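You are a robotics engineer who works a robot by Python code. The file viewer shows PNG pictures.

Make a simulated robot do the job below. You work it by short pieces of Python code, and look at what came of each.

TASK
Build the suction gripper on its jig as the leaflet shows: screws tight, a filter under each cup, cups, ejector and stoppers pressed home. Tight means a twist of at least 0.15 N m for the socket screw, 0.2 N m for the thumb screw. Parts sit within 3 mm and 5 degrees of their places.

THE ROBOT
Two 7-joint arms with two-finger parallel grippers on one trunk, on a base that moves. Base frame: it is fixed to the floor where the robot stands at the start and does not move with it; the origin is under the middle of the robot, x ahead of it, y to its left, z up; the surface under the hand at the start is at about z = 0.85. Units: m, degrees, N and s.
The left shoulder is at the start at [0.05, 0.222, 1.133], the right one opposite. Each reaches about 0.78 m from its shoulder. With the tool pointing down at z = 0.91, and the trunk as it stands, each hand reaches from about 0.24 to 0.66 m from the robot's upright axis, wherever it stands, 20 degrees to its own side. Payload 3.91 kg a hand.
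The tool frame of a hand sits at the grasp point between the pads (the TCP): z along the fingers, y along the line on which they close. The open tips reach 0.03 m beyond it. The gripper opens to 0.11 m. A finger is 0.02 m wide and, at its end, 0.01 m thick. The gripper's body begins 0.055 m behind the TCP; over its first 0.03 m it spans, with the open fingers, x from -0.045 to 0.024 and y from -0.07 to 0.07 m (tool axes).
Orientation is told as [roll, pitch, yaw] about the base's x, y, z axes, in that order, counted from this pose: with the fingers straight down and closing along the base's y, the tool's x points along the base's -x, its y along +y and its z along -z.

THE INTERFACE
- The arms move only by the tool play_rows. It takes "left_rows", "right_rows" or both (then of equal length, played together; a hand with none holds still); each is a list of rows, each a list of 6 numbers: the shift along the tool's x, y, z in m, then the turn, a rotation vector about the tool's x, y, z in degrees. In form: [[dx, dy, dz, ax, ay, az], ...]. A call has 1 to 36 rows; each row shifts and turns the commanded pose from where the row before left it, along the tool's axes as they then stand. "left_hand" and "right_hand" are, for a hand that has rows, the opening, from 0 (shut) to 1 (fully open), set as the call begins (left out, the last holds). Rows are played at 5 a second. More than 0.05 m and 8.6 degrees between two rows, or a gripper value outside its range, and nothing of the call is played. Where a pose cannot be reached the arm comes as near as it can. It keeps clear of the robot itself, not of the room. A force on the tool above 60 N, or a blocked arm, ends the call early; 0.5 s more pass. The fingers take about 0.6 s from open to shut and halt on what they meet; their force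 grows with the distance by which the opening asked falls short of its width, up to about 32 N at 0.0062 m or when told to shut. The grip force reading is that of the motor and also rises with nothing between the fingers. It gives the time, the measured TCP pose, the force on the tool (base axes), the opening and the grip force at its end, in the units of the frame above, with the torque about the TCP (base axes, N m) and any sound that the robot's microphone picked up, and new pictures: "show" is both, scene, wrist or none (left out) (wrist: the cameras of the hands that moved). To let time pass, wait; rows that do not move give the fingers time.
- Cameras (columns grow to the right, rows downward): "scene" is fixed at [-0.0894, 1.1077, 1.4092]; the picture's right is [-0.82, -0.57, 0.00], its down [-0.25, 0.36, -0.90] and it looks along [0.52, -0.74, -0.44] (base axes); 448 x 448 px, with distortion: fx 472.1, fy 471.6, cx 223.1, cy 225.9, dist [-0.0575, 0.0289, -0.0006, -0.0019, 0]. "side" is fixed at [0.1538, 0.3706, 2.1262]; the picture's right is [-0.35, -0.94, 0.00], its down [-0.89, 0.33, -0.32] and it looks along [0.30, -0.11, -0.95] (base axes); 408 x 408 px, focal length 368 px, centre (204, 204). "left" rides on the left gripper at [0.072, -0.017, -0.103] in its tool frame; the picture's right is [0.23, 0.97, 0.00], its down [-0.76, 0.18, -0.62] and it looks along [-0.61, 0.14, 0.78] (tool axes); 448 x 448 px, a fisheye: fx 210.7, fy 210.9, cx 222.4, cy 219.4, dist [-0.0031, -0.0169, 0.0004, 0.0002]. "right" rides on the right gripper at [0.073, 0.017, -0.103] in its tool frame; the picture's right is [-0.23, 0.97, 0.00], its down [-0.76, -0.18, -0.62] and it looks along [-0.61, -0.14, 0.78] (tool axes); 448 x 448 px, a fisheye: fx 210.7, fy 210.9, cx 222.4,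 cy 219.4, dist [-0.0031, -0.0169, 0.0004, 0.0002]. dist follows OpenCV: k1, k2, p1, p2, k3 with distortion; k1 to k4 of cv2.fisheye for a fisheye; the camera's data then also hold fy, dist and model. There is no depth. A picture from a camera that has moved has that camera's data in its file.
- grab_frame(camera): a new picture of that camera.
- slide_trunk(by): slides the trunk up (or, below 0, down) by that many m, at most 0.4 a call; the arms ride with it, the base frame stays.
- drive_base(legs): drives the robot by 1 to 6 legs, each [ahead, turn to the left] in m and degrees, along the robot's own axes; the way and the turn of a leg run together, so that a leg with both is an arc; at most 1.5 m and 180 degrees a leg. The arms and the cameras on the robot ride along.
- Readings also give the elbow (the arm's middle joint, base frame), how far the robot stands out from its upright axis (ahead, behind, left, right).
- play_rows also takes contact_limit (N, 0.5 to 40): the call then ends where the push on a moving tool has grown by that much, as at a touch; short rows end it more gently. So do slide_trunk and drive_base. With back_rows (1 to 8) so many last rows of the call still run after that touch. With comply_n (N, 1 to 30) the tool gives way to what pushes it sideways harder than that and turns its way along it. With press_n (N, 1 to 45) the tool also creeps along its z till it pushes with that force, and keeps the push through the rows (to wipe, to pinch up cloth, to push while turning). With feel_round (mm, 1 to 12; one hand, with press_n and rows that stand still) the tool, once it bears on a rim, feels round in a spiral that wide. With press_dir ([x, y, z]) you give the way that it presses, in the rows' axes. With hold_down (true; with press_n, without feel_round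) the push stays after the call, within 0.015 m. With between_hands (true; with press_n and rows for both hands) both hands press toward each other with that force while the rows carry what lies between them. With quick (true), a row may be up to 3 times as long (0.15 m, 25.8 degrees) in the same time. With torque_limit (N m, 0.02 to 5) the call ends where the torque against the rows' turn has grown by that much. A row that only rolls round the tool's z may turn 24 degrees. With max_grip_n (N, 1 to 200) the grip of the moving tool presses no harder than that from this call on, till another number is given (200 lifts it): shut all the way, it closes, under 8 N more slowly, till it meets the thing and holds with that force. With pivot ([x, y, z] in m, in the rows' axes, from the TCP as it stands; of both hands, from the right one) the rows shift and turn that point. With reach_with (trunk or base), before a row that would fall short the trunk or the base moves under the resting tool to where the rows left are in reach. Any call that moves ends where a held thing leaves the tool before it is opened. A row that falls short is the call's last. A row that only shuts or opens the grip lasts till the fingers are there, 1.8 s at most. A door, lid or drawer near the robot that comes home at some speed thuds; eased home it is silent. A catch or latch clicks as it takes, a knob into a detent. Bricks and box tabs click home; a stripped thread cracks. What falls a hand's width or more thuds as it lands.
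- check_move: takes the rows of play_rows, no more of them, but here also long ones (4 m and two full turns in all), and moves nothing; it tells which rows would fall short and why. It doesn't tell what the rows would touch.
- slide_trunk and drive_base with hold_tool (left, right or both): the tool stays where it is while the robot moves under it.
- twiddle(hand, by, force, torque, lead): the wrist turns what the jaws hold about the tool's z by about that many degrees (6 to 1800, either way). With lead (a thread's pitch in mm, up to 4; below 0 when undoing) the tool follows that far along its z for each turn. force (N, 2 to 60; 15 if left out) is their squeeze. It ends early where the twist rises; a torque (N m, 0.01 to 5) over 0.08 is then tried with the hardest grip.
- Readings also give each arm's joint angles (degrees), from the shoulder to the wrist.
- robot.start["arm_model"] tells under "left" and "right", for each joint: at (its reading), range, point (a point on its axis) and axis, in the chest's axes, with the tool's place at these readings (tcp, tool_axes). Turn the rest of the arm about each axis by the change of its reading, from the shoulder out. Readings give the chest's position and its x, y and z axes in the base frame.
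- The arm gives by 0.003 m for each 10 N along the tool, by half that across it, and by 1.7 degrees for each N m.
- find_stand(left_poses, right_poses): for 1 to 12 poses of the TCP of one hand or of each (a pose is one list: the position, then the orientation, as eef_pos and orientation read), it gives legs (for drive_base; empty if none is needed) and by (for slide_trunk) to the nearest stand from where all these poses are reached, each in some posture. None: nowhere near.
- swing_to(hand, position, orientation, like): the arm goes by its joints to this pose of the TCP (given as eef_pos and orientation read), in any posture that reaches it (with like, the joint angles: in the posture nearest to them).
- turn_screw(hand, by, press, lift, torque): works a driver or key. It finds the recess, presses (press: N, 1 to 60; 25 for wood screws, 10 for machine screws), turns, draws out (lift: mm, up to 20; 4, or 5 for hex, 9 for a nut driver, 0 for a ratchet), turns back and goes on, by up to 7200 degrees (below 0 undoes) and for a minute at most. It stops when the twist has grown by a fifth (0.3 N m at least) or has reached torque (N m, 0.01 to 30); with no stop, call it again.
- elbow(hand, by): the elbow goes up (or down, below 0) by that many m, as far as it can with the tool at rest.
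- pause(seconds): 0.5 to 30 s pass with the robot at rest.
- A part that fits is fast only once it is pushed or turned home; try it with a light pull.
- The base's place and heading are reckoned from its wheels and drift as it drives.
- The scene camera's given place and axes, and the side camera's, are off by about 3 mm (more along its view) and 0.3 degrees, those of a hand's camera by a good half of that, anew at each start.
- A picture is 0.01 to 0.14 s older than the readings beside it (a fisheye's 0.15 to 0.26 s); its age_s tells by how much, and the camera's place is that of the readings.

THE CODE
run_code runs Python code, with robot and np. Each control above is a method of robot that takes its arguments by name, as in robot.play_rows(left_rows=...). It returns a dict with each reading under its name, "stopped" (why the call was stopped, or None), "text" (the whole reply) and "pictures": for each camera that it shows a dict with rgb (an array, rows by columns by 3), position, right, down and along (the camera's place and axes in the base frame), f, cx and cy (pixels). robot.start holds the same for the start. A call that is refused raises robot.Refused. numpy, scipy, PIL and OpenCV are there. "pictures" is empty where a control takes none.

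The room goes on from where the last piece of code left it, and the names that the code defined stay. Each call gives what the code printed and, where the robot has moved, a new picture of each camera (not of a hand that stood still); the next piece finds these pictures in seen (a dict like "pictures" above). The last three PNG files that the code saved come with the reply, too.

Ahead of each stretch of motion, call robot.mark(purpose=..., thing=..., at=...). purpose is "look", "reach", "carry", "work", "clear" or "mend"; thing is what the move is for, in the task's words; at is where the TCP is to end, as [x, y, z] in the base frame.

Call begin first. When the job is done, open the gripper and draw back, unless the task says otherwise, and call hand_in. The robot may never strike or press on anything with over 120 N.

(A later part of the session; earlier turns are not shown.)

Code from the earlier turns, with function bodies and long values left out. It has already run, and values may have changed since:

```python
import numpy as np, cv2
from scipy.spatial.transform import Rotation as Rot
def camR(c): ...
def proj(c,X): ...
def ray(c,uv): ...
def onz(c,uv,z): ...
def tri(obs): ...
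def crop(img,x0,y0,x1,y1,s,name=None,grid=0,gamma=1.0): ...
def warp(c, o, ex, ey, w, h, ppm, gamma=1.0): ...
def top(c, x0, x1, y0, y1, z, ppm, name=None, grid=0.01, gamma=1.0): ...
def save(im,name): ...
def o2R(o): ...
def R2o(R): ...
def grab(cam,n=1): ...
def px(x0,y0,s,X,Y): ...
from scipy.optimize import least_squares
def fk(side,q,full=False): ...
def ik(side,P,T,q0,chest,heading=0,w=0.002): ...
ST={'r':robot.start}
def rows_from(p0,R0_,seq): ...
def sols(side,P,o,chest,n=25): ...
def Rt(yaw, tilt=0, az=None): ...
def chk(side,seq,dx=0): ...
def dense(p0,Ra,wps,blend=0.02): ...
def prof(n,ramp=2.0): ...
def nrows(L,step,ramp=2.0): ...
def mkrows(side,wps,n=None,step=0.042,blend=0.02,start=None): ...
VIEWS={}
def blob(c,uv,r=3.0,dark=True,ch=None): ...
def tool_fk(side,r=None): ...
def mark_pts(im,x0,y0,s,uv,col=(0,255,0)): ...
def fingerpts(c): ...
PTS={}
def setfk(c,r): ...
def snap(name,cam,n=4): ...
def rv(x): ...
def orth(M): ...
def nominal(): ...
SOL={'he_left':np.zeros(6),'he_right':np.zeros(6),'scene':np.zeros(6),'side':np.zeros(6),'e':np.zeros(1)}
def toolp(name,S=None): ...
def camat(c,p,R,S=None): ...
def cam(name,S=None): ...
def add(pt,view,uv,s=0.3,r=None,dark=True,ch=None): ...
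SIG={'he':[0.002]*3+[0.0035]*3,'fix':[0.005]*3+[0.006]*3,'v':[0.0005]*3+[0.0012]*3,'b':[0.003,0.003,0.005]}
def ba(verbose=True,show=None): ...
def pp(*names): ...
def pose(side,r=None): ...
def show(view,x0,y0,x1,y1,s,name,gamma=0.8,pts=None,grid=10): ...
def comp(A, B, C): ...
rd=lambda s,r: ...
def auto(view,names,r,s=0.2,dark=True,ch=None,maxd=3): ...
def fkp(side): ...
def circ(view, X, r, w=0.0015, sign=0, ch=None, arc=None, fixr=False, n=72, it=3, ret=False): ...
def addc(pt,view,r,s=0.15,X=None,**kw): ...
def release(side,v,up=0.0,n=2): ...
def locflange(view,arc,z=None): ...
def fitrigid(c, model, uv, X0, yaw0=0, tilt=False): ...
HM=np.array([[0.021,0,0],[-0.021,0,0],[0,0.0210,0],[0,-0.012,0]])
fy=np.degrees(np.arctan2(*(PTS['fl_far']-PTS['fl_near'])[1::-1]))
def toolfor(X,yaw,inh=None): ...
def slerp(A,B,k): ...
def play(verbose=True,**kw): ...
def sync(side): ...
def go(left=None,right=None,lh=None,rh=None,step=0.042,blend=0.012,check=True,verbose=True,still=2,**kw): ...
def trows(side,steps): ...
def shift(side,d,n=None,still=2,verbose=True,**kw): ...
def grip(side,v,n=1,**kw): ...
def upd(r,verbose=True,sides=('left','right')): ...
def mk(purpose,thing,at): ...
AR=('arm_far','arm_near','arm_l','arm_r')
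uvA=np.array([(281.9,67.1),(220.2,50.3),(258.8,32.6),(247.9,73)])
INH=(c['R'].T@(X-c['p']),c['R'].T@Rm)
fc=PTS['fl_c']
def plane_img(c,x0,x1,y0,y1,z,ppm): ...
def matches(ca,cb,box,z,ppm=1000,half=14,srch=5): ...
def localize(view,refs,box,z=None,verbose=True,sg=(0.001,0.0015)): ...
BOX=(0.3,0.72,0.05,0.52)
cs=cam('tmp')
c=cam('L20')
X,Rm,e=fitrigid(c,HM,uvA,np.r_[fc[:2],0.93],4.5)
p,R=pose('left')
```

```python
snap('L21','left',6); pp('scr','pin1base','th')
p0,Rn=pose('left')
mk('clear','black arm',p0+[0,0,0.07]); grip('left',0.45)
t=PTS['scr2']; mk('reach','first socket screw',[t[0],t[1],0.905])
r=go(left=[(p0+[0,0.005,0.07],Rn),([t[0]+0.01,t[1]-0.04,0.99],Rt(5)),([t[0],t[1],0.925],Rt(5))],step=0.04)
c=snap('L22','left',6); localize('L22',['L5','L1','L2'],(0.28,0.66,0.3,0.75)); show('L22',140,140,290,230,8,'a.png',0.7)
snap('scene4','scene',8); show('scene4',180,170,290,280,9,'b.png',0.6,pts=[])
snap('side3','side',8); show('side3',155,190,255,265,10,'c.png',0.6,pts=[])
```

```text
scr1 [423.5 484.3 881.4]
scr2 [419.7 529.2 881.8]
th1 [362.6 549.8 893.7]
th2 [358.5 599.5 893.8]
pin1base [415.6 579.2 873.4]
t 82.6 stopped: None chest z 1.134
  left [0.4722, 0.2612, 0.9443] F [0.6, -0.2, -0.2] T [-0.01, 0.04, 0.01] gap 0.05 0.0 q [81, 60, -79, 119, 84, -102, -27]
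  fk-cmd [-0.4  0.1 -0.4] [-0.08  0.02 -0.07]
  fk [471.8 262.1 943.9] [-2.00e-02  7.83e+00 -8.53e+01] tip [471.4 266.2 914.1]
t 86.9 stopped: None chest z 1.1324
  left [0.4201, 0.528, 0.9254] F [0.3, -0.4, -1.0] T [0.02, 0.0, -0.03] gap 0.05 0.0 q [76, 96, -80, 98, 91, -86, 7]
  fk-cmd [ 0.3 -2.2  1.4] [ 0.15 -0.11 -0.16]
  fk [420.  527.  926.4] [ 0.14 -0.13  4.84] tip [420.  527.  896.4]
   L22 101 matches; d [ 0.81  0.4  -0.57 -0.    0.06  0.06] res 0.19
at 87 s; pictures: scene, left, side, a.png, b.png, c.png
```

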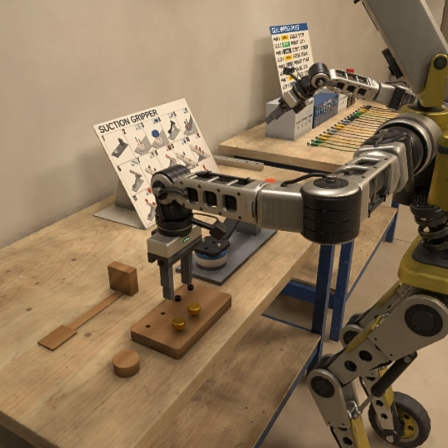

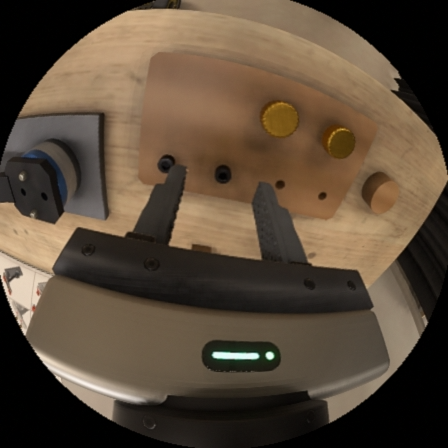

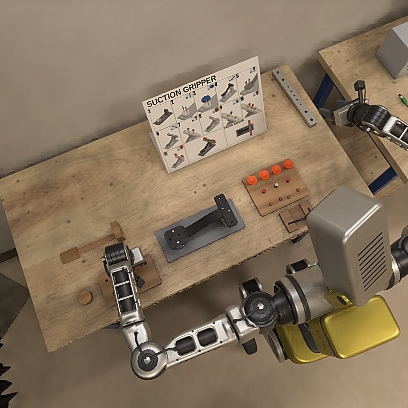

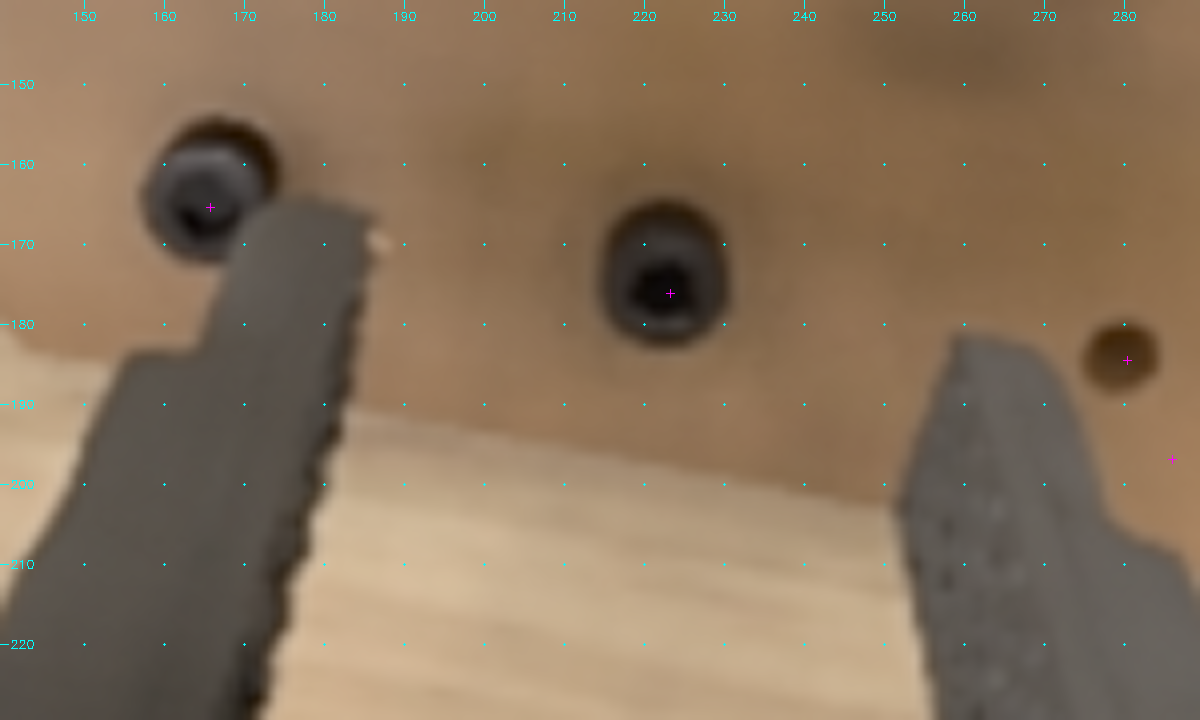

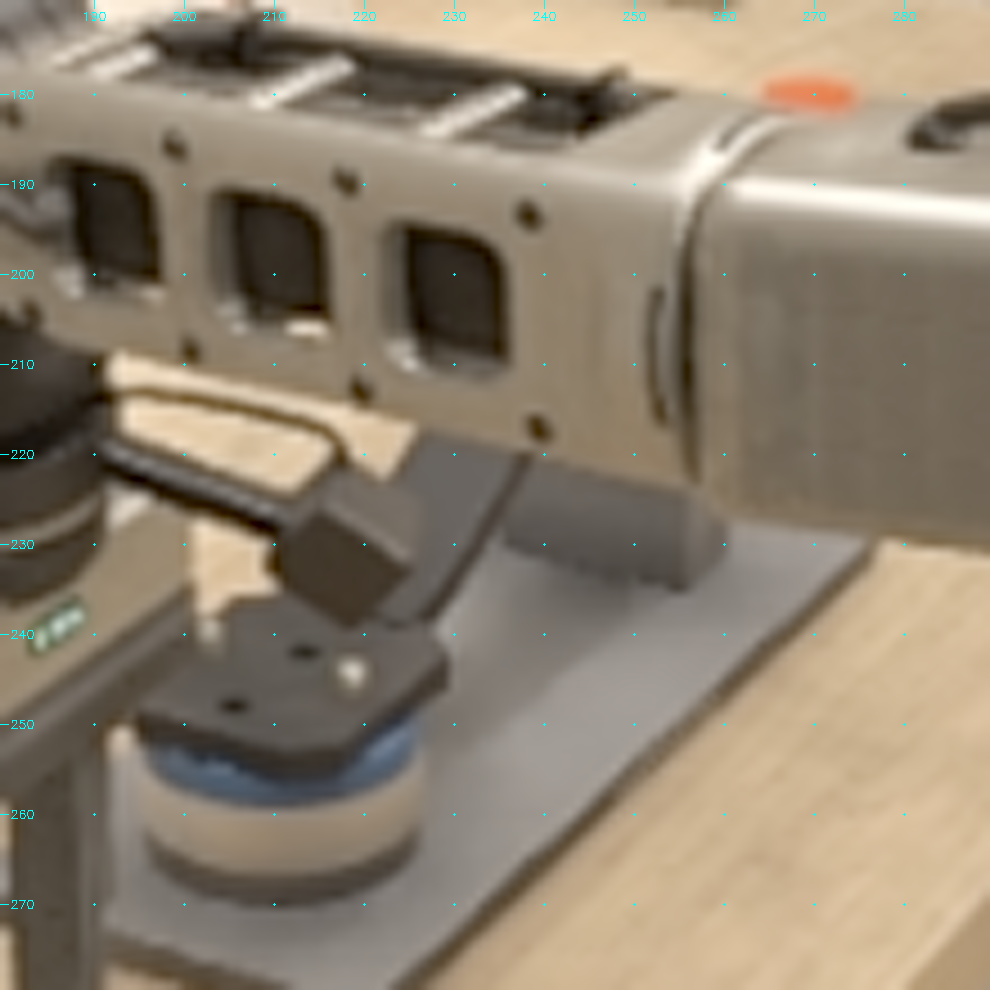

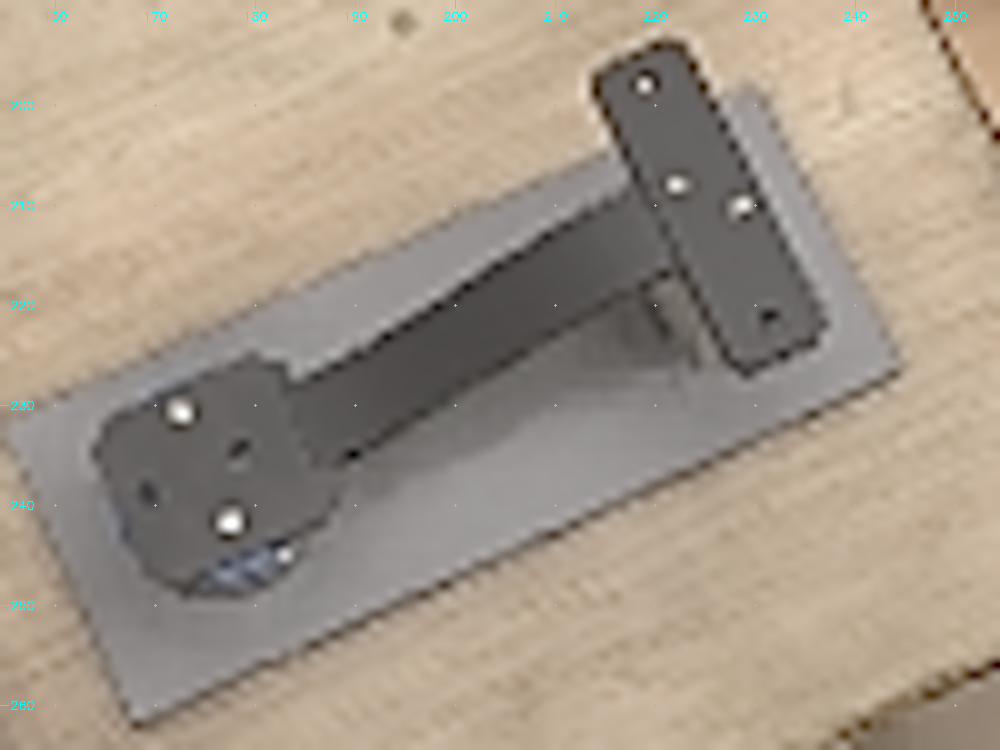

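```python
print(ST['r']['left_elbow'])
add('scr2','L22',(222.6,175.6),0.3); add('scr1','L22',(165,165),0.4); add('pin1base','L22',(279.6,184.1),0.25); add('pin2base','L22',blob(VIEWS['L22'],(322,196),5),0.25)
addc('th1','L22',0.0112,sign=-1,ch=[0.5,0.5,-0.5],s=0.3)
SIG['v']=[0.0007]*3+[0.0012]*3
ba(show=['L22']); pp('scr','pin1base','fl_c')
def aim(side,view,X,tz,dz):
    # shift that puts the tool's axis (at tool z=tz) on X and lowers/raises by dz
    p,R=toolp(view); return np.r_[(np.asarray(X)-(p+tz*R[:,2]))[:2],dz]
p,R=toolp('L22'); d=aim('left','L22',PTS['scr2'],0.027,PTS['pin1base'][2]+0.002+0.03-p[2]); print(d)
r=shift('left',d*[0.85,0.85,1],n=4,left_hand=0.25,contact_limit=6)
snap('L23','left',4); show('L23',170,140,290,230,9,'a.png',0.7)
```

```text
[0.132, 0.5185, 1.1366]
   L22 th1 [362.5 548.9 893.7] moved [-0.15 -0.86] r 11.55 e 0.10
  L22 rms 0.08 d [ 0.66  0.73  0.05  0.01 -0.   -0.01] []
he_left [-0.91  0.99  1.72 -2.12 -1.19  5.57]
he_right [-1.72 -0.96  0.31  1.48 -1.8   2.21]
scene [-6.54  4.16  2.44  1.35 -2.39 -4.72]
side [-0.44 -0.21  0.07 -0.15  1.68 -3.28]
e [0.93]
b_0 [-1.62  0.35  1.05]
scr1 [423.5 484.  881.4]
scr2 [419.6 529.  881.9]
pin1base [415.7 579.  873.3]
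fl_c [464.  356.8 889.3]
[-0.00105745  0.00127164 -0.02110614]
t 88.5 stopped: None chest z 1.1324
  left [0.4204, 0.5274, 0.9062] F [0.3, 0.8, 0.0] T [-0.01, 0.01, 0.0] gap 0.0275 0.0 q [74, 95, -82, 98, 90, -82, 8]
  fk-cmd [ 0.7 -2.4  0.3] [ 0.06 -0.01 -0.11]
  fk [419.7 526.5 905. ] [ 0.1  -0.05  4.84] tip [419.7 526.6 875. ]
at 89 s; pictures: scene, left, side, a.png
```

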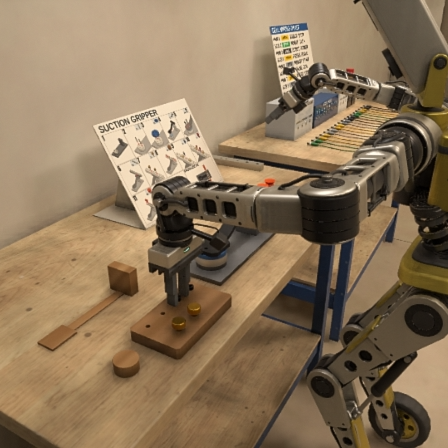

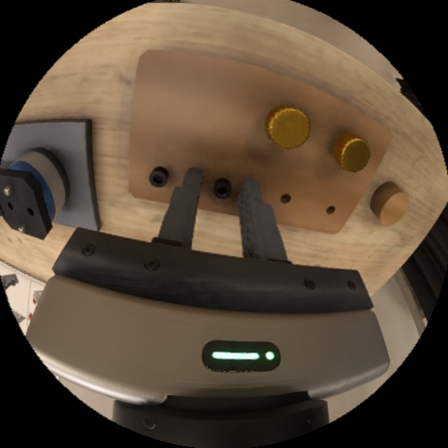

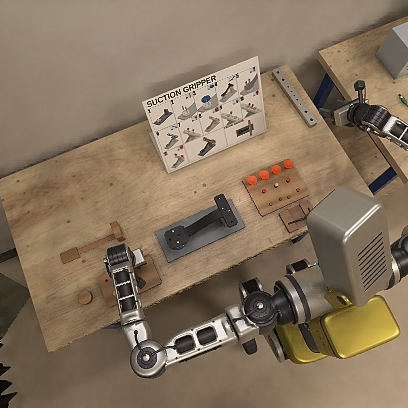

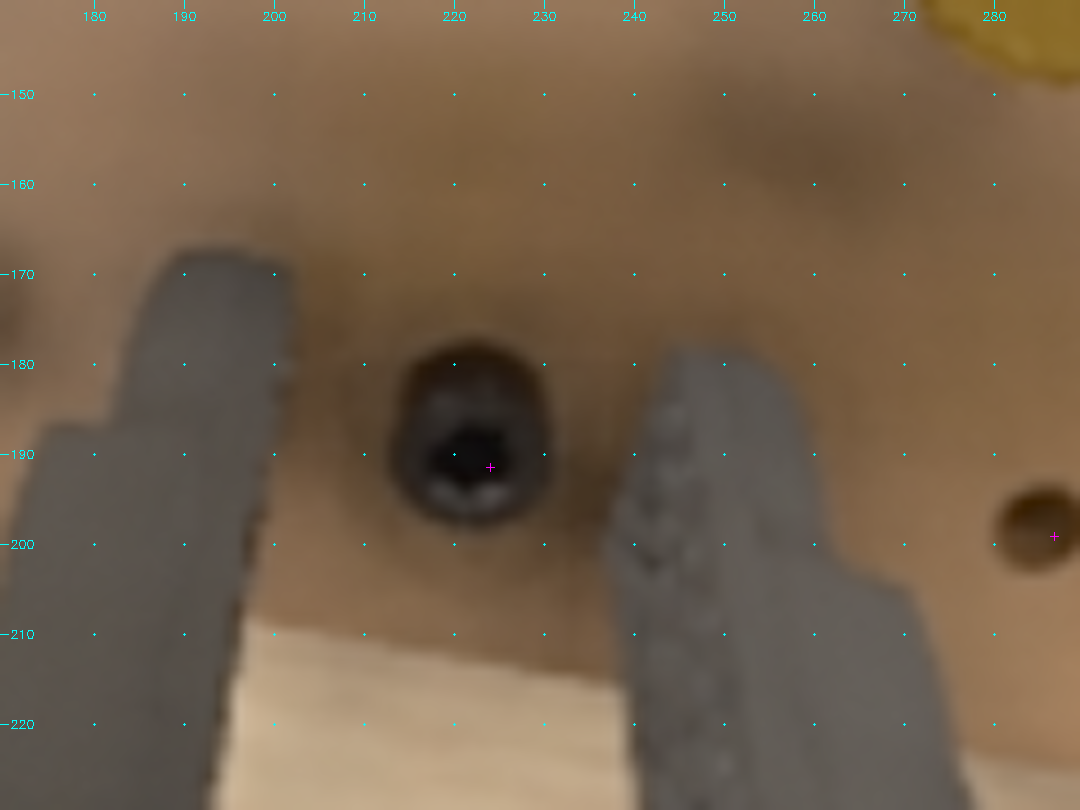

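```python
add('scr2','L23',(221.9,190.4),0.25); add('scr1','L23',(158.3,178.6),0.5); add('pin1base','L23',(285.2,198.1),0.25); add('pin2base','L23',blob(VIEWS['L23'],(331,210),5),0.25)
ba(show=['L23']); p,R=toolp('L23'); s_in=R.T@(PTS['scr2']-p); print('screw in tool',s_in*1000)
assert np.abs(s_in[:2]).max()<0.002
r=play(left_rows=[[float(s_in[0])*0.7,float(s_in[1])*0.7,0,0,0,0]]+[[0.]*6]*2,left_hand=0.0)
snap('L24','left',4); show('L24',170,140,290,230,9,'a.png',0.6)
```

```text
L23 rms 0.13 d [ 0.19  1.07  0.39  0.01 -0.   -0.02] []
he_left [-0.93  1.02  1.72 -1.95 -1.1   5.59]
he_right [-1.71 -0.96  0.32  1.49 -1.79  2.2 ]
scene [-6.82  4.53  2.4   0.96 -2.39 -4.67]
side [-0.52 -0.34  0.15 -0.14  1.64 -3.24]
e [0.93]
b_0 [-1.56  0.27  1.16]
screw in tool [1.78919043e-02 1.13794065e+00 2.37267824e+01]
t 89.5 stopped: None chest z 1.1324
  left [0.4195, 0.5298, 0.9063] F [1.2, -0.4, 0.7] T [0.0, 0.01, 0.01] gap 0.0117 31.6 q [74, 95, -82, 98, 90, -82, 7]
  fk-cmd [-0.1 -0.6  0.3] [ 0.08 -0.01 -0.08]
  fk [419.2 527.7 905.1] [ 0.14 -0.06  4.84] tip [419.2 527.7 875.1]
at 90 s; pictures: scene, left, side, a.png
```

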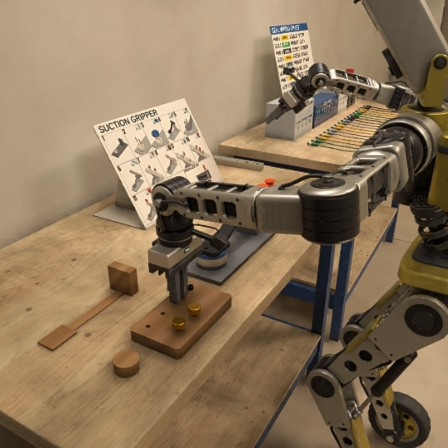

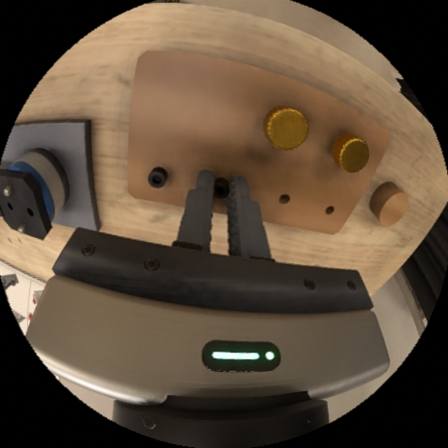

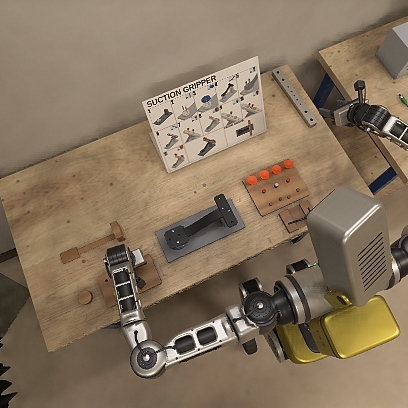

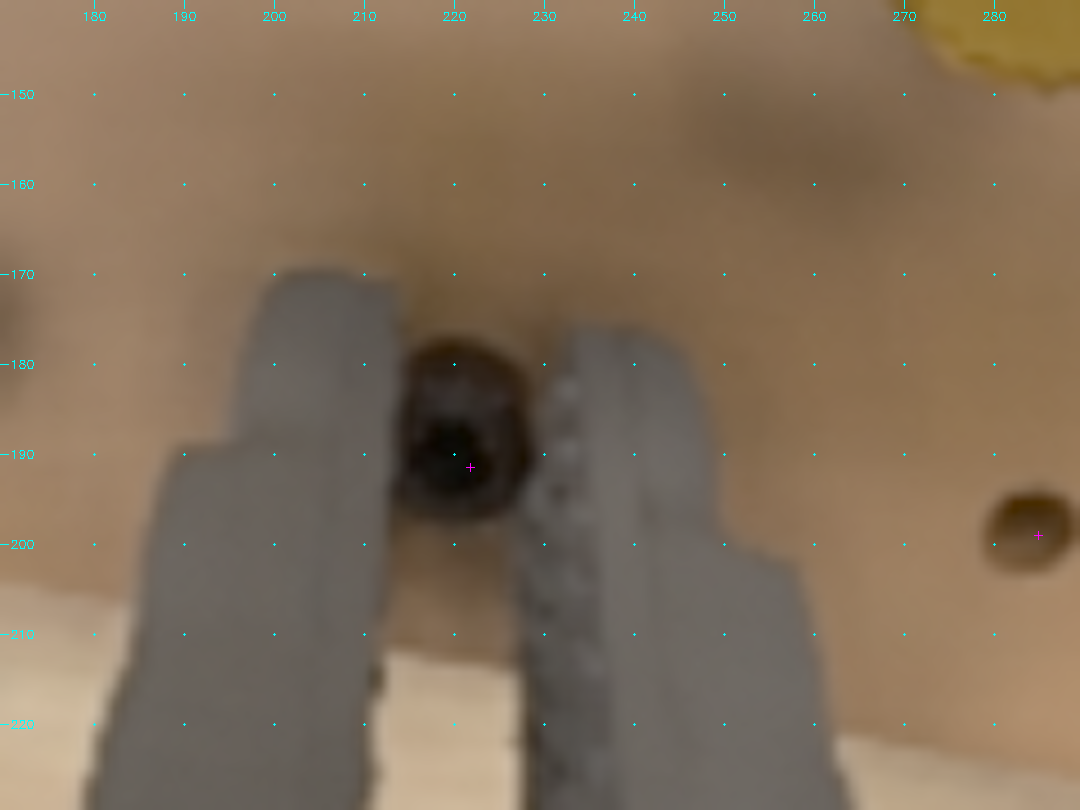

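```python
sbot=np.array([0.0002,0,0.0565]); p0,Rn=pose('left'); Rg=Rt(5)
hl=PTS['fl_l']+[0,0,0.020]; tgt=hl+[0,0,0.008]-Rg@sbot
mk('carry','first socket screw',[hl[0],hl[1],0.945])
r=go(left=[(p0+[0,0,0.075],Rn),(tgt+[0,0.01,0.018],Rg),(tgt,Rg)],step=0.032)
snap('L25','left',6); localize('L25',['L5','L6','L15','L16'],BOX); p,R=toolp('L25'); print('bottom',(p+R@sbot)*1000,'hole',hl*1000)
show('L25',160,110,290,230,8,'a.png',0.55,pts=[hl,p+R@sbot,PTS['fl_r']+[0,0,0.02],PTS['fl_near']+[0,0,0.0275],PTS['fl_far']+[0,0,0.0275]])
snap('tmp','scene',6); show('tmp',180,200,240,275,12,'b.png',0.6,pts=[hl,p+R@sbot])
```

```text
t 92.0 stopped: None chest z 1.1373
  left [0.4607, 0.3788, 0.9742] F [-0.4, -0.4, -0.6] T [-0.02, -0.01, 0.01] gap 0.0117 31.8 q [77, 81, -70, 113, 91, -97, 37]
  fk-cmd [-1.9  0.8  1.5] [ 0.14 -0.   -0.23]
  fk [460.5 378.6 975.3] [ 0.14 -0.01  4.77] tip [460.5 378.7 945.3]
   L25 420 matches; d [-0.16  1.32 -1.12 -0.04 -0.03  0.1 ] res 0.08
bottom [460.18005335 379.98515961 917.72575581] hole [462.16720436 377.77277302 909.38020314]
at 92 s; pictures: scene, left, side, a.png, b.png
```

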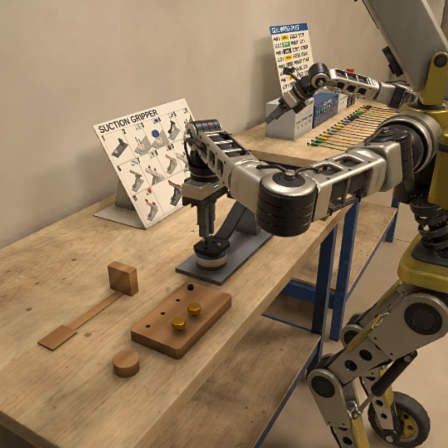

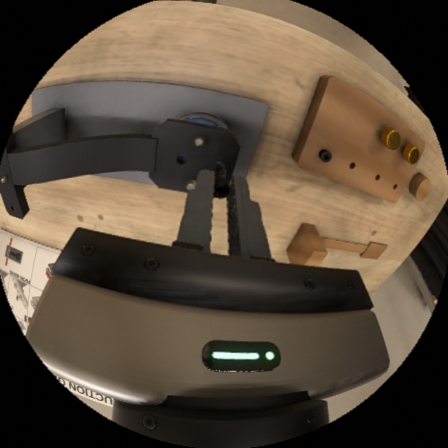

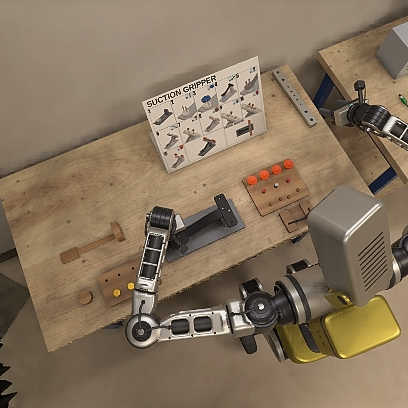

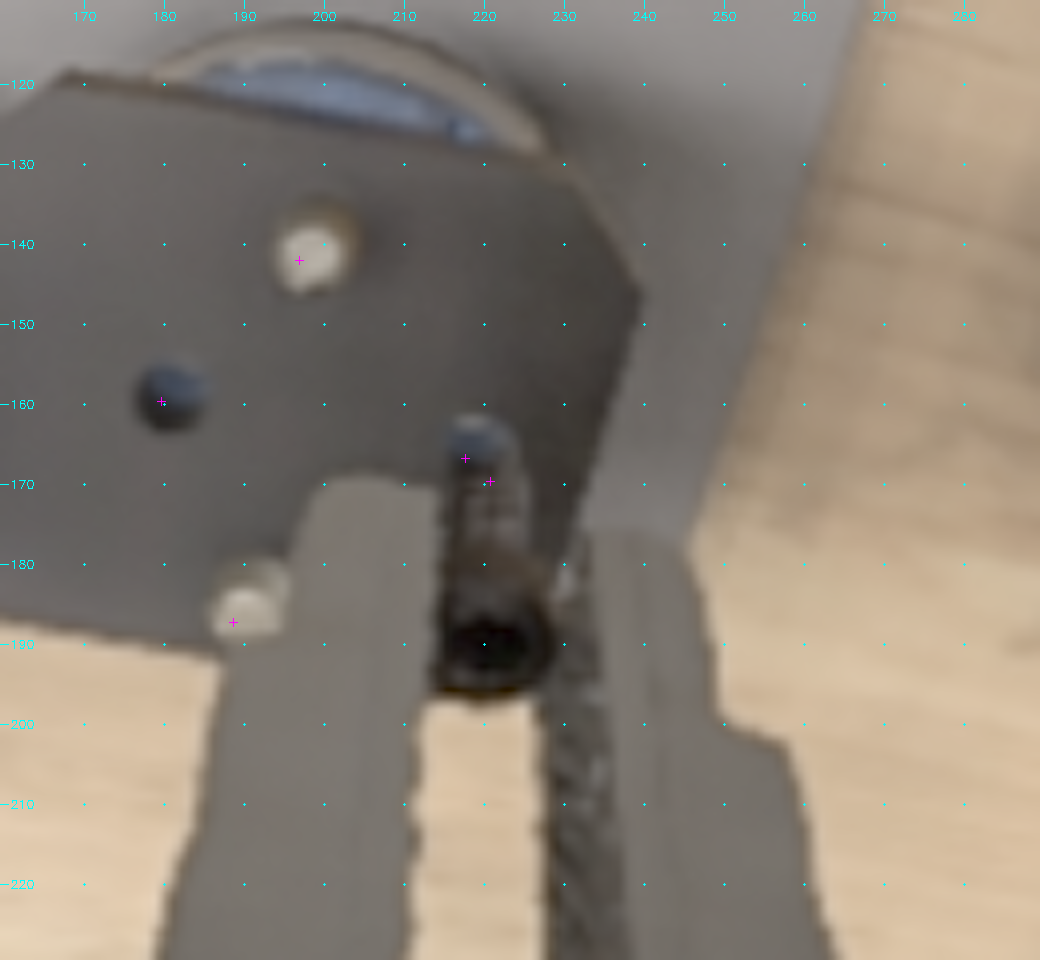

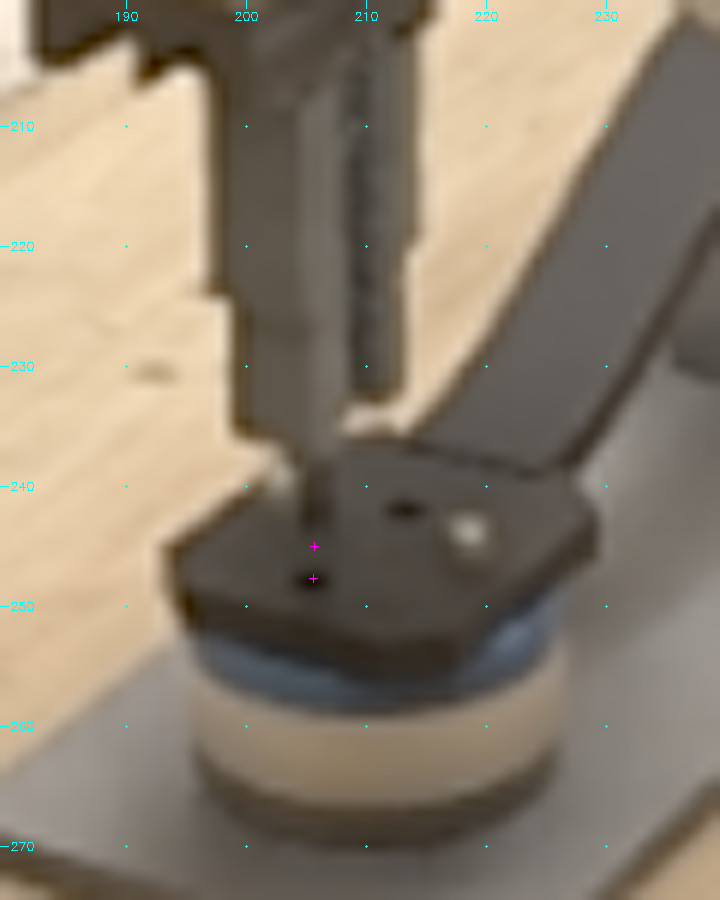

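```python
def locpts(view,pts,uvs,sg=(0.0015,0.0012),s=0.25,verbose=True):
    X=np.array([PTS[p] if isinstance(p,str) else p for p in pts]); uvs=np.array(uvs,float)
    def f(d):
        S=dict(SOL); S['v_'+view]=d
        return np.r_[((proj(cam(view,S),X)-uvs)/s).ravel(),d[:3]/sg[0],d[3:]/sg[1]]
    so=least_squares(f,np.zeros(6),x_scale=1e-3,loss='soft_l1'); SOL['v_'+view]=so.x
    if verbose: print('  ',view,'d',(so.x*[1e3,1e3,1e3,57.3,57.3,57.3]).round(2),'res px',(so.fun[:-6]*s).round(1))
    return toolp(view)
PIN=[PTS['fl_near']+[0,0,0.0275],PTS['fl_far']+[0,0,0.0275]]; hr=PTS['fl_r']+[0,0,0.020]
p,R=locpts('L25',PIN+[hr,hl],[(198.3,141.7),(190.1,186.5),(181,159.3),(219,166)])
b=p+R@sbot; print(b*1000)
r=shift('left',np.r_[(hl-b)[:2]*0.8,-0.008],n=2)
snap('L26','left',6)
c=cam('L26'); uv=[blob(c,proj(c,PIN[0])[0],5,False),blob(c,proj(c,hr)[0],5.5,True,[1,0,-0.3])]; print(uv)
p,R=locpts('L26',[PIN[0],hr],uv); print('bottom',(p+R@sbot)*1000,'hole',hl*1000)
show('L26',160,110,290,230,8,'a.png',0.55,pts=[hl,p+R@sbot,hr]+PIN)
```

```text
L25 d [ 0.06  0.22  0.35  0.   -0.   -0.01] res px [ 0.  -0.1 -0.   0.1  0.1 -0.1 -0.1  0.2]
[460.36619472 378.93786178 919.1946243 ]
t 92.9 stopped: None chest z 1.1373
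  left [0.4628, 0.3798, 0.9666] F [0.2, 0.2, 0.4] T [0.0, -0.01, 0.01] gap 0.0117 32.0 q [76, 80, -71, 113, 90, -96, 37]
  fk-cmd [0.  2.  0.9] [ 0.13 -0.02 -0.09]
  fk [462.7 379.4 967.7] [ 0.17 -0.04  4.84] tip [462.7 379.4 937.7]
[(198.9391916838605, 141.1783598148429), (180.64320641627626, 160.62662483445186)]
   L26 d [ 0.94 -1.06 -0.94  0.    0.   -0.  ] res px [-0.1  0.4  0.  -0.5]
bottom [463.45329598 378.44285802 910.21467094] hole [462.16720436 377.77277302 909.38020314]
at 93 s; pictures: scene, left, side, a.png
```

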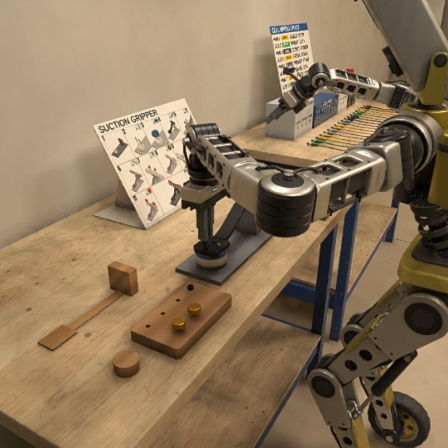

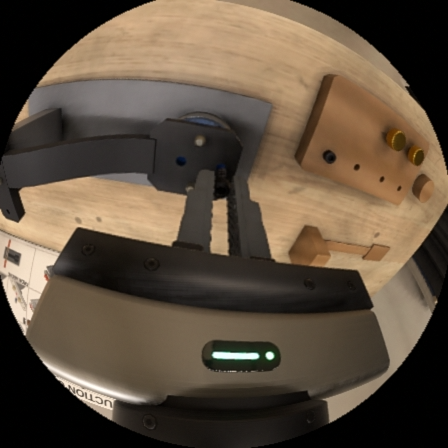

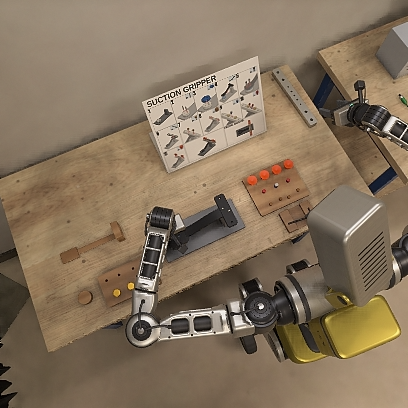

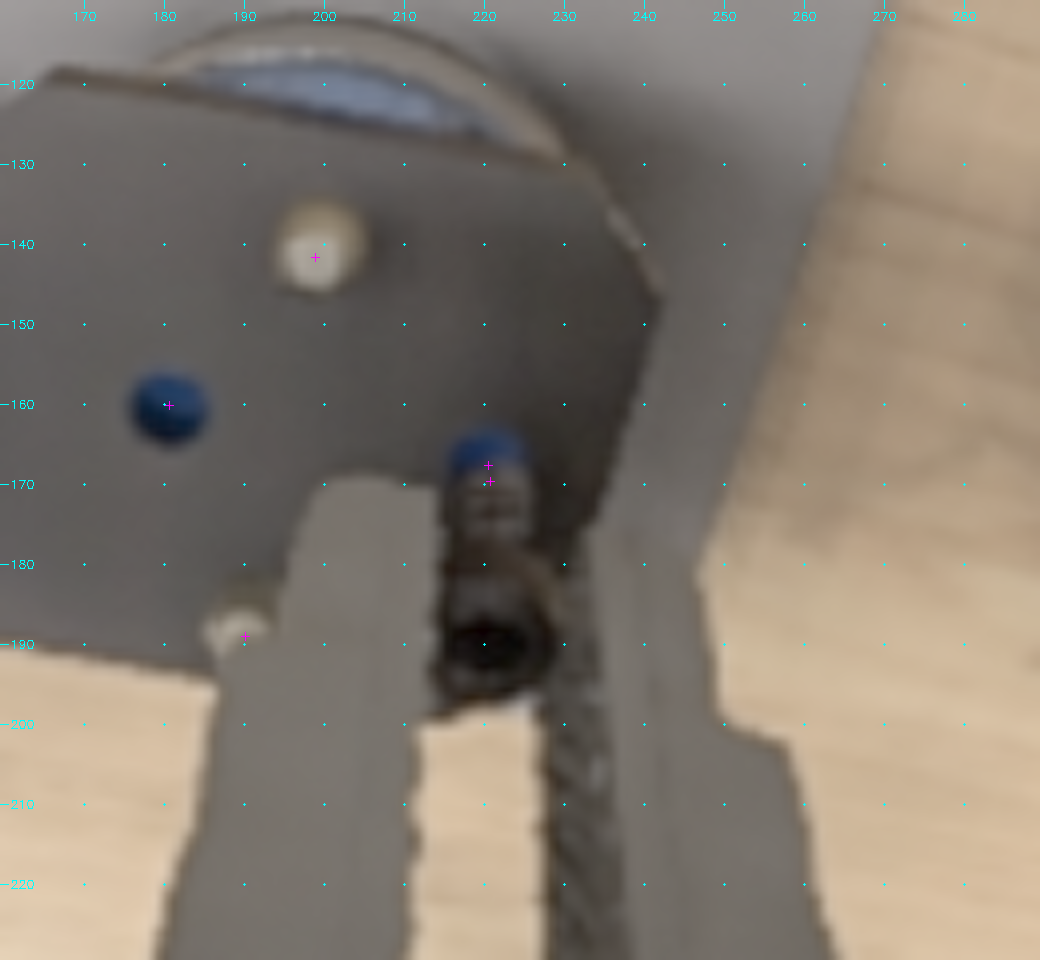

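```python
mk('work','first socket screw',[hl[0],hl[1],0.942])
r=play(left_rows=trows('left',[[-0.0009,-0.0004,-0.001],[0,0,-0.002],[0,0,-0.002],[0,0,-0.003]]+[[0,0,-0.004]]*4+[[0,0,-0.002]]*2),contact_limit=4)
print('bottom',(pose('left')[0]+pose('left')[1]@sbot)*1000)
```

```text
t 95.3 stopped: stopped in row 10 (left hand): the force on the tool changed by as much as was asked; the commanded pose now lies on the row's line, as far along as the tool got chest z 1.1373
  left [0.4626, 0.3777, 0.9445] F [1.0, 0.4, 1.3] T [-0.02, -0.03, 0.02] gap 0.0117 31.3 q [73, 81, -72, 113, 88, -92, 37]
  fk-cmd [0. 0. 0.] [ 0.02 -0.11  0.02]
  fk [462.8 377.9 946. ] [ 0.09 -0.12  4.92] tip [462.9 377.9 916. ]
bottom [462.74062406 377.97327696 889.46545458]
at 95 s; pictures: scene, left, side
```

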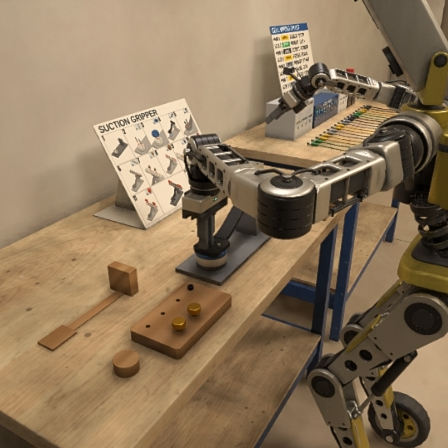

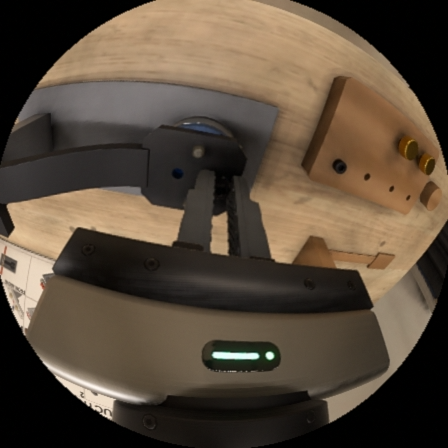

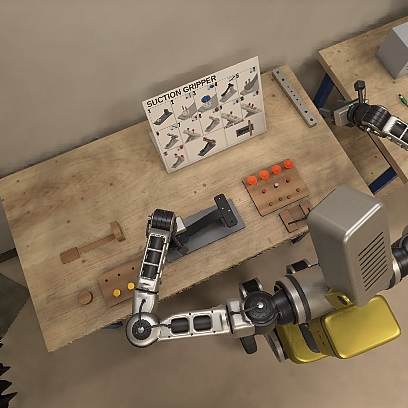

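```python
snap('L27','left',4)
r=upd(robot.twiddle(hand='left',by=720,force=15,torque=0.25,lead=1.25),True,('left',)); fkp('left'); sync('left')
print(r['text'])
snap('L28','left',4)
a=crop(VIEWS['L27'],160,130,290,230,6,None,10,0.5); b=crop(VIEWS['L28'],160,130,290,230,6,None,10,0.5); save(np.hstack([a,b]),'a.png')
snap('tmp','scene',6); show('tmp',180,200,240,275,12,'b.png',0.6,pts=[hl])
```

```text
t 129.9 stopped: None chest z 1.1343
  left [0.4622, 0.3789, 0.9424] F [-0.4, 0.4, 0.2] T [0.0, -0.01, 0.02] gap 0.0197 0.1 q [45, 76, -39, 113, 83, -100, -144]
  > fingers rolled: 720.0
  > strokes: 5
  fk [463.3 378.8 942.4] [-3.4000e-01  9.0000e-02 -1.7567e+02] tip [463.3 379.  912.4]
time_s: 129.9
left_eef_pos: [0.4622, 0.3789, 0.9424]
left_orientation: [-0.4, 0.1, -175.7]
left_wrist_force: [-0.4, 0.4, 0.2]
left_mean force: [0.04, 0.32, -0.15]
left_ft_torque: [0.0, -0.01, 0.02]
left_finger_gap: 0.0197
left_grasp_force: 0.1
left_joint angles: [44.9, 76.5, -39.4, 113.2, 83.3, -99.6, -144.2]
left_elbow: [0.2111, 0.5068, 1.0892]
right_eef_pos: [0.6587, -0.2806, 1.061]
right_orientation: [0.1, 45.2, -173.6]
right_wrist_force: [-0.2, 0.2, 0.2]
right_mean force: [0.22, 0.16, 0.22]
right_ft_torque: [0.01, 0.0, -0.01]
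right_finger_gap: 0.0607
right_grasp_force: 0.1
right_joint angles: [83.8, 60.4, -70.4, 103.9, -116.9, 68.3, 38.8]
right_elbow: [0.3088, -0.4705, 1.1205]
trunk travel left (down, up): [-0.379, 0.104]
robot x, y, heading: [0.0907, -0.004, 0.3]
stands out: [0.596, 0.293, 0.576, 0.54]
chest position: [0.0936, 0.0002, 1.1343]
chest axes: [[1.0, 0.0042, 0.0], [-0.0042, 1.0, 0.0], [0.0, 0.0, 1.0]]
stops so far: 1
fingers rolled: 720.0
strokes: 5
at 130 s; pictures: scene, left, side, a.png, b.png
```

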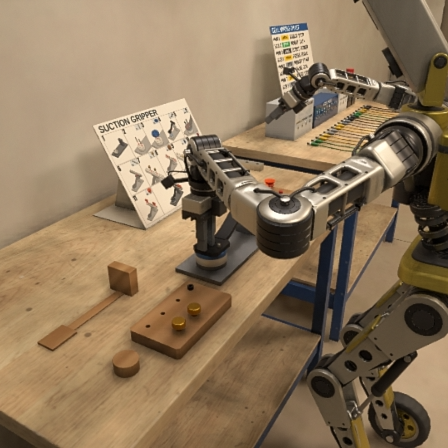

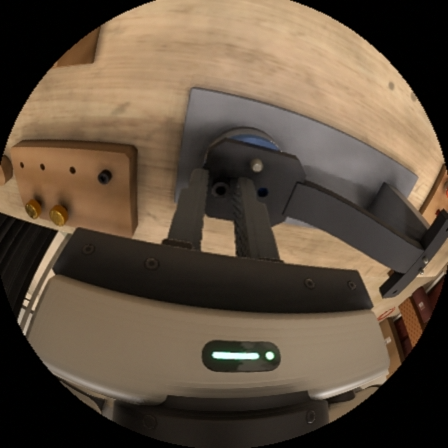

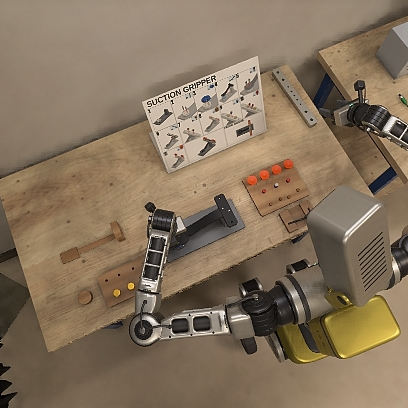

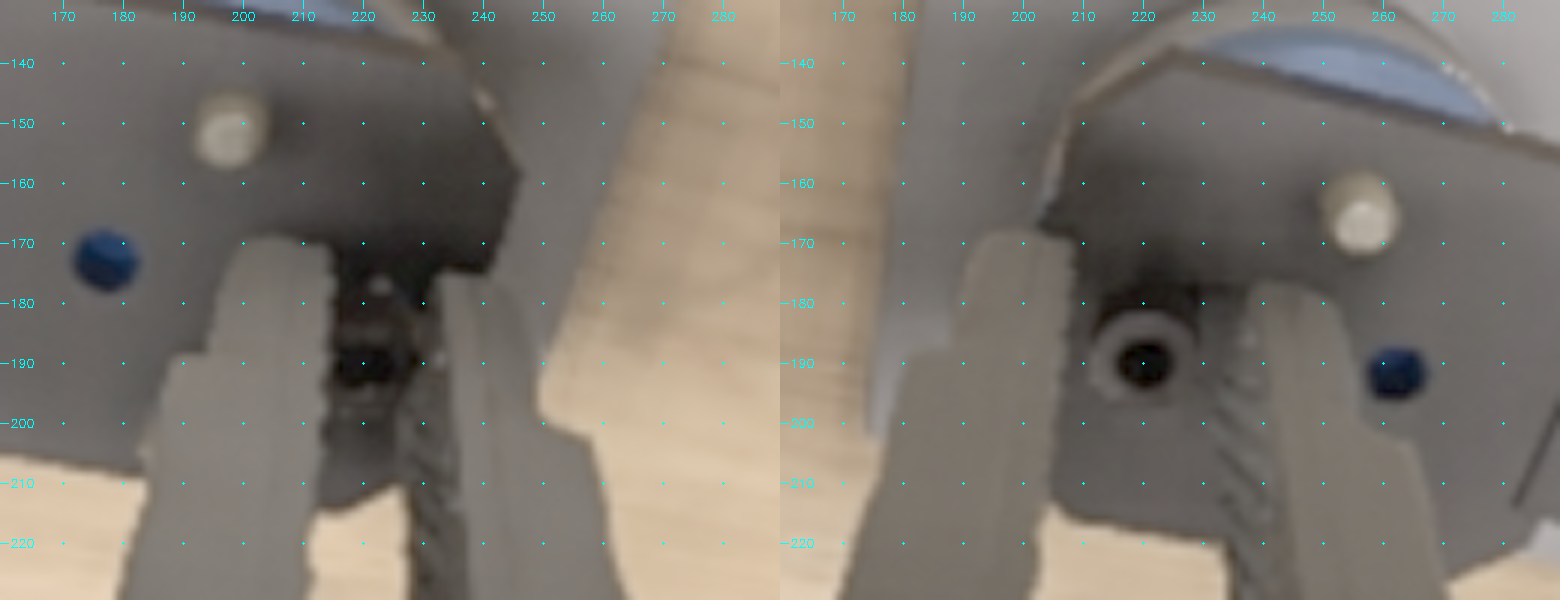

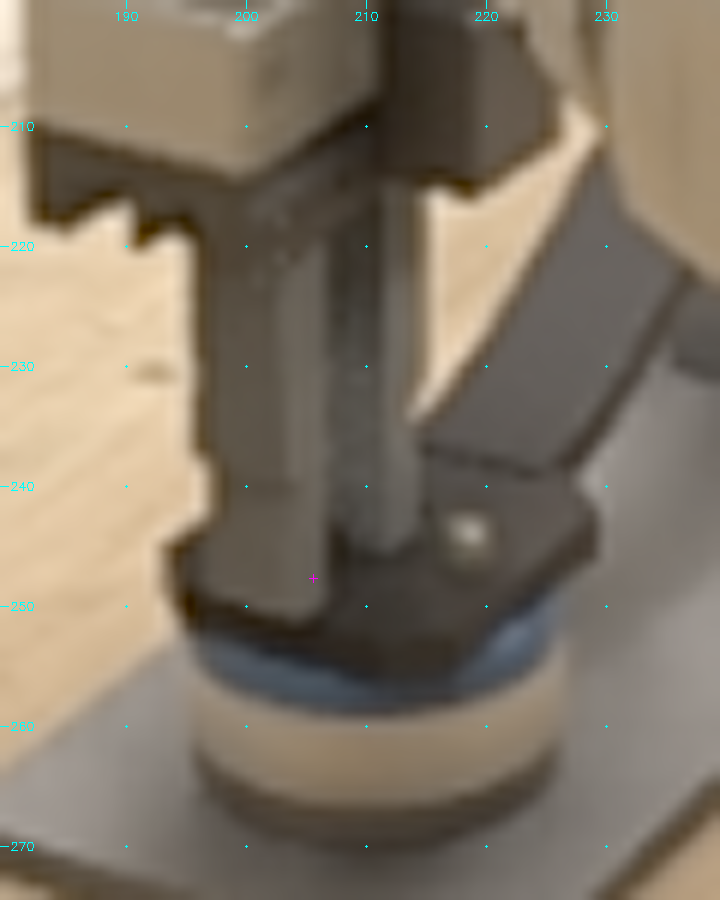

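```python
def head_z(view,uv,axis):
    c=cam(view); d=ray(c,uv)[0]; t=((np.asarray(axis)[:2]-c['position'][:2])@d[:2])/(d[:2]@d[:2]); X=c['position']+t*d; return X
locpts('L27',[PIN[0],hr],[(197.4,152.4),(177,172.8)]); locpts('L28',[PIN[1],hr],[(256.6,166.8),(262,191.6)])
print(head_z('L27',(220.5,189.8),hl)*1000,head_z('L28',(220.4,189.7),hl)*1000)
r=upd(robot.twiddle(hand='left',by=900,force=15,torque=0.25,lead=1.25),True,('left',)); fkp('left'); sync('left')
snap('L29','left',4)
crop(VIEWS['L29'],160,130,290,230,8,'a.png',10,0.5)
```

```text
L27 d [ 0.59 -0.74 -1.64  0.    0.   -0.  ] res px [-0.1  0.2  0.1 -0.3]
   L28 d [-1.64 -2.82 -0.11  0.   -0.    0.  ] res px [-0.   0.2  0.1 -0.2]
[462.43341755 376.90667677 922.04157475] [462.53736892 376.46429312 919.68335743]
t 180.7 stopped: None chest z 1.1343
  left [0.462, 0.3788, 0.9403] F [-0.6, -0.6, -0.1] T [-0.02, -0.05, -0.01] gap 0.0197 0.2 q [38, 75, -32, 114, 81, -101, -145]
  > fingers rolled: 900.0
  > strokes: 6
  fk [462.3 378.7 940.5] [  -0.4     0.69 -176.41] tip [462.6 378.9 910.5]
at 181 s; pictures: scene, side, a.png
```

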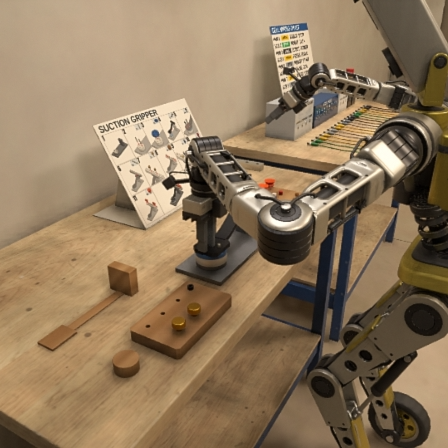

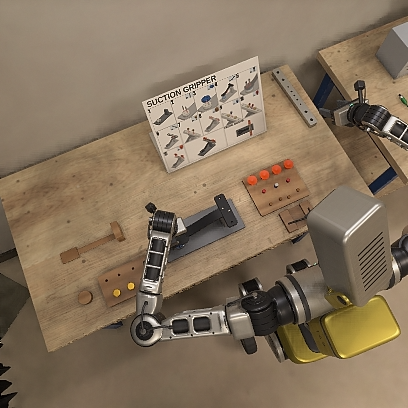

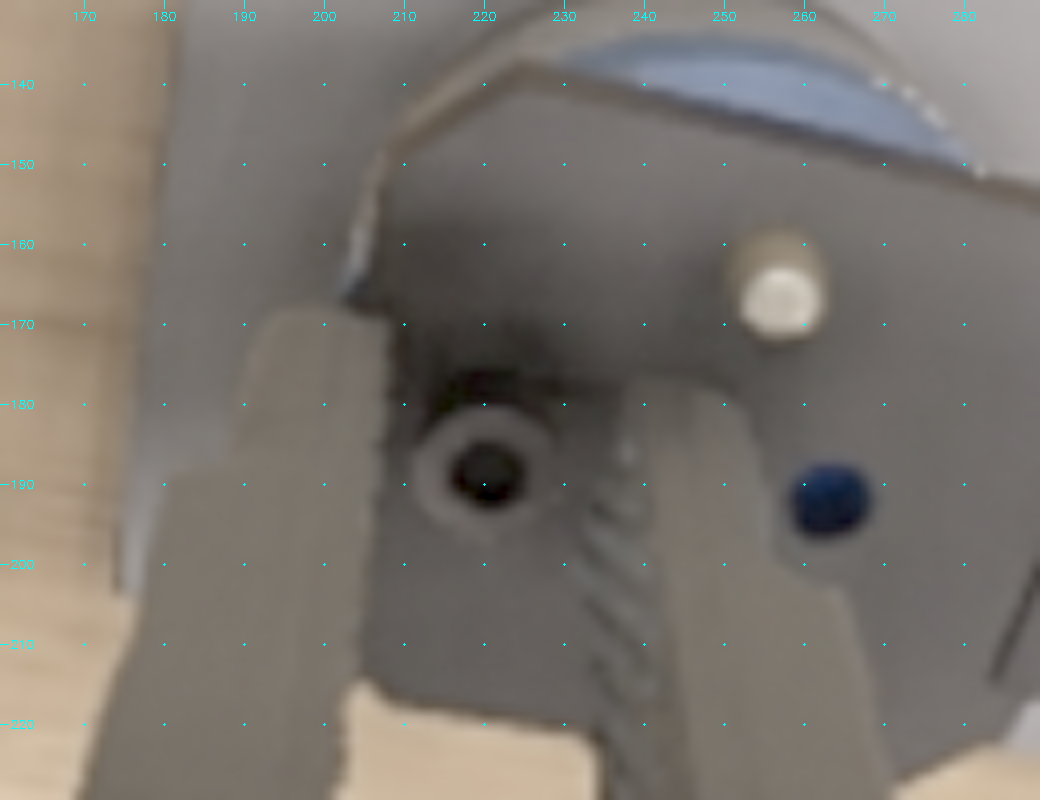

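```python
print(r['text'][-400:])
c=cam('L29'); uv=[blob(c,(257,167),5.5,False),blob(c,(263,192),6,True,[1,0,-0.3]),blob(c,(220.4,188.7),6)]; print(uv)
p,R=locpts('L29',[PIN[1],hr],[(257.1,167.3),uv[1]]); print(p*1000,head_z('L29',uv[2],hl)*1000)
c=cam('L28'); print(blob(c,(220.4,189.7),6),blob(c,(262,191.6),6,True,[1,0,-0.3]))
a=crop(VIEWS['L28'],200,165,245,205,16,None,10,0.5); b=crop(VIEWS['L29'],200,165,245,205,16,None,10,0.5); save(np.hstack([a,b]),'a.png')
```

```text
0.0
right_joint angles: [83.8, 60.4, -70.4, 103.9, -116.9, 68.3, 38.8]
right_elbow: [0.3088, -0.4705, 1.1205]
trunk travel left (down, up): [-0.376, 0.106]
robot x, y, heading: [0.0907, -0.004, 0.3]
stands out: [0.596, 0.293, 0.576, 0.54]
chest position: [0.0936, 0.0002, 1.1343]
chest axes: [[1.0, 0.0042, 0.0], [-0.0042, 1.0, 0.0], [0.0, 0.0, 1.0]]
stops so far: 1
fingers rolled: 900.0
strokes: 6
[(257.62544637548814, 166.6598680164783), (263.2315901482575, 192.18390004450777), (220.72504432196124, 189.00380086754907)]
   L29 d [-1.15 -2.35  0.05  0.   -0.   -0.  ] res px [ 0.1  0.1 -0.1 -0.1]
[461.13452024 376.32745535 940.53229505] [462.48032439 376.63036258 917.20330704]
(220.53694070885297, 190.0988217268386) (262.2756775574795, 191.84286850239897)
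at 181 s; pictures: a.png
```

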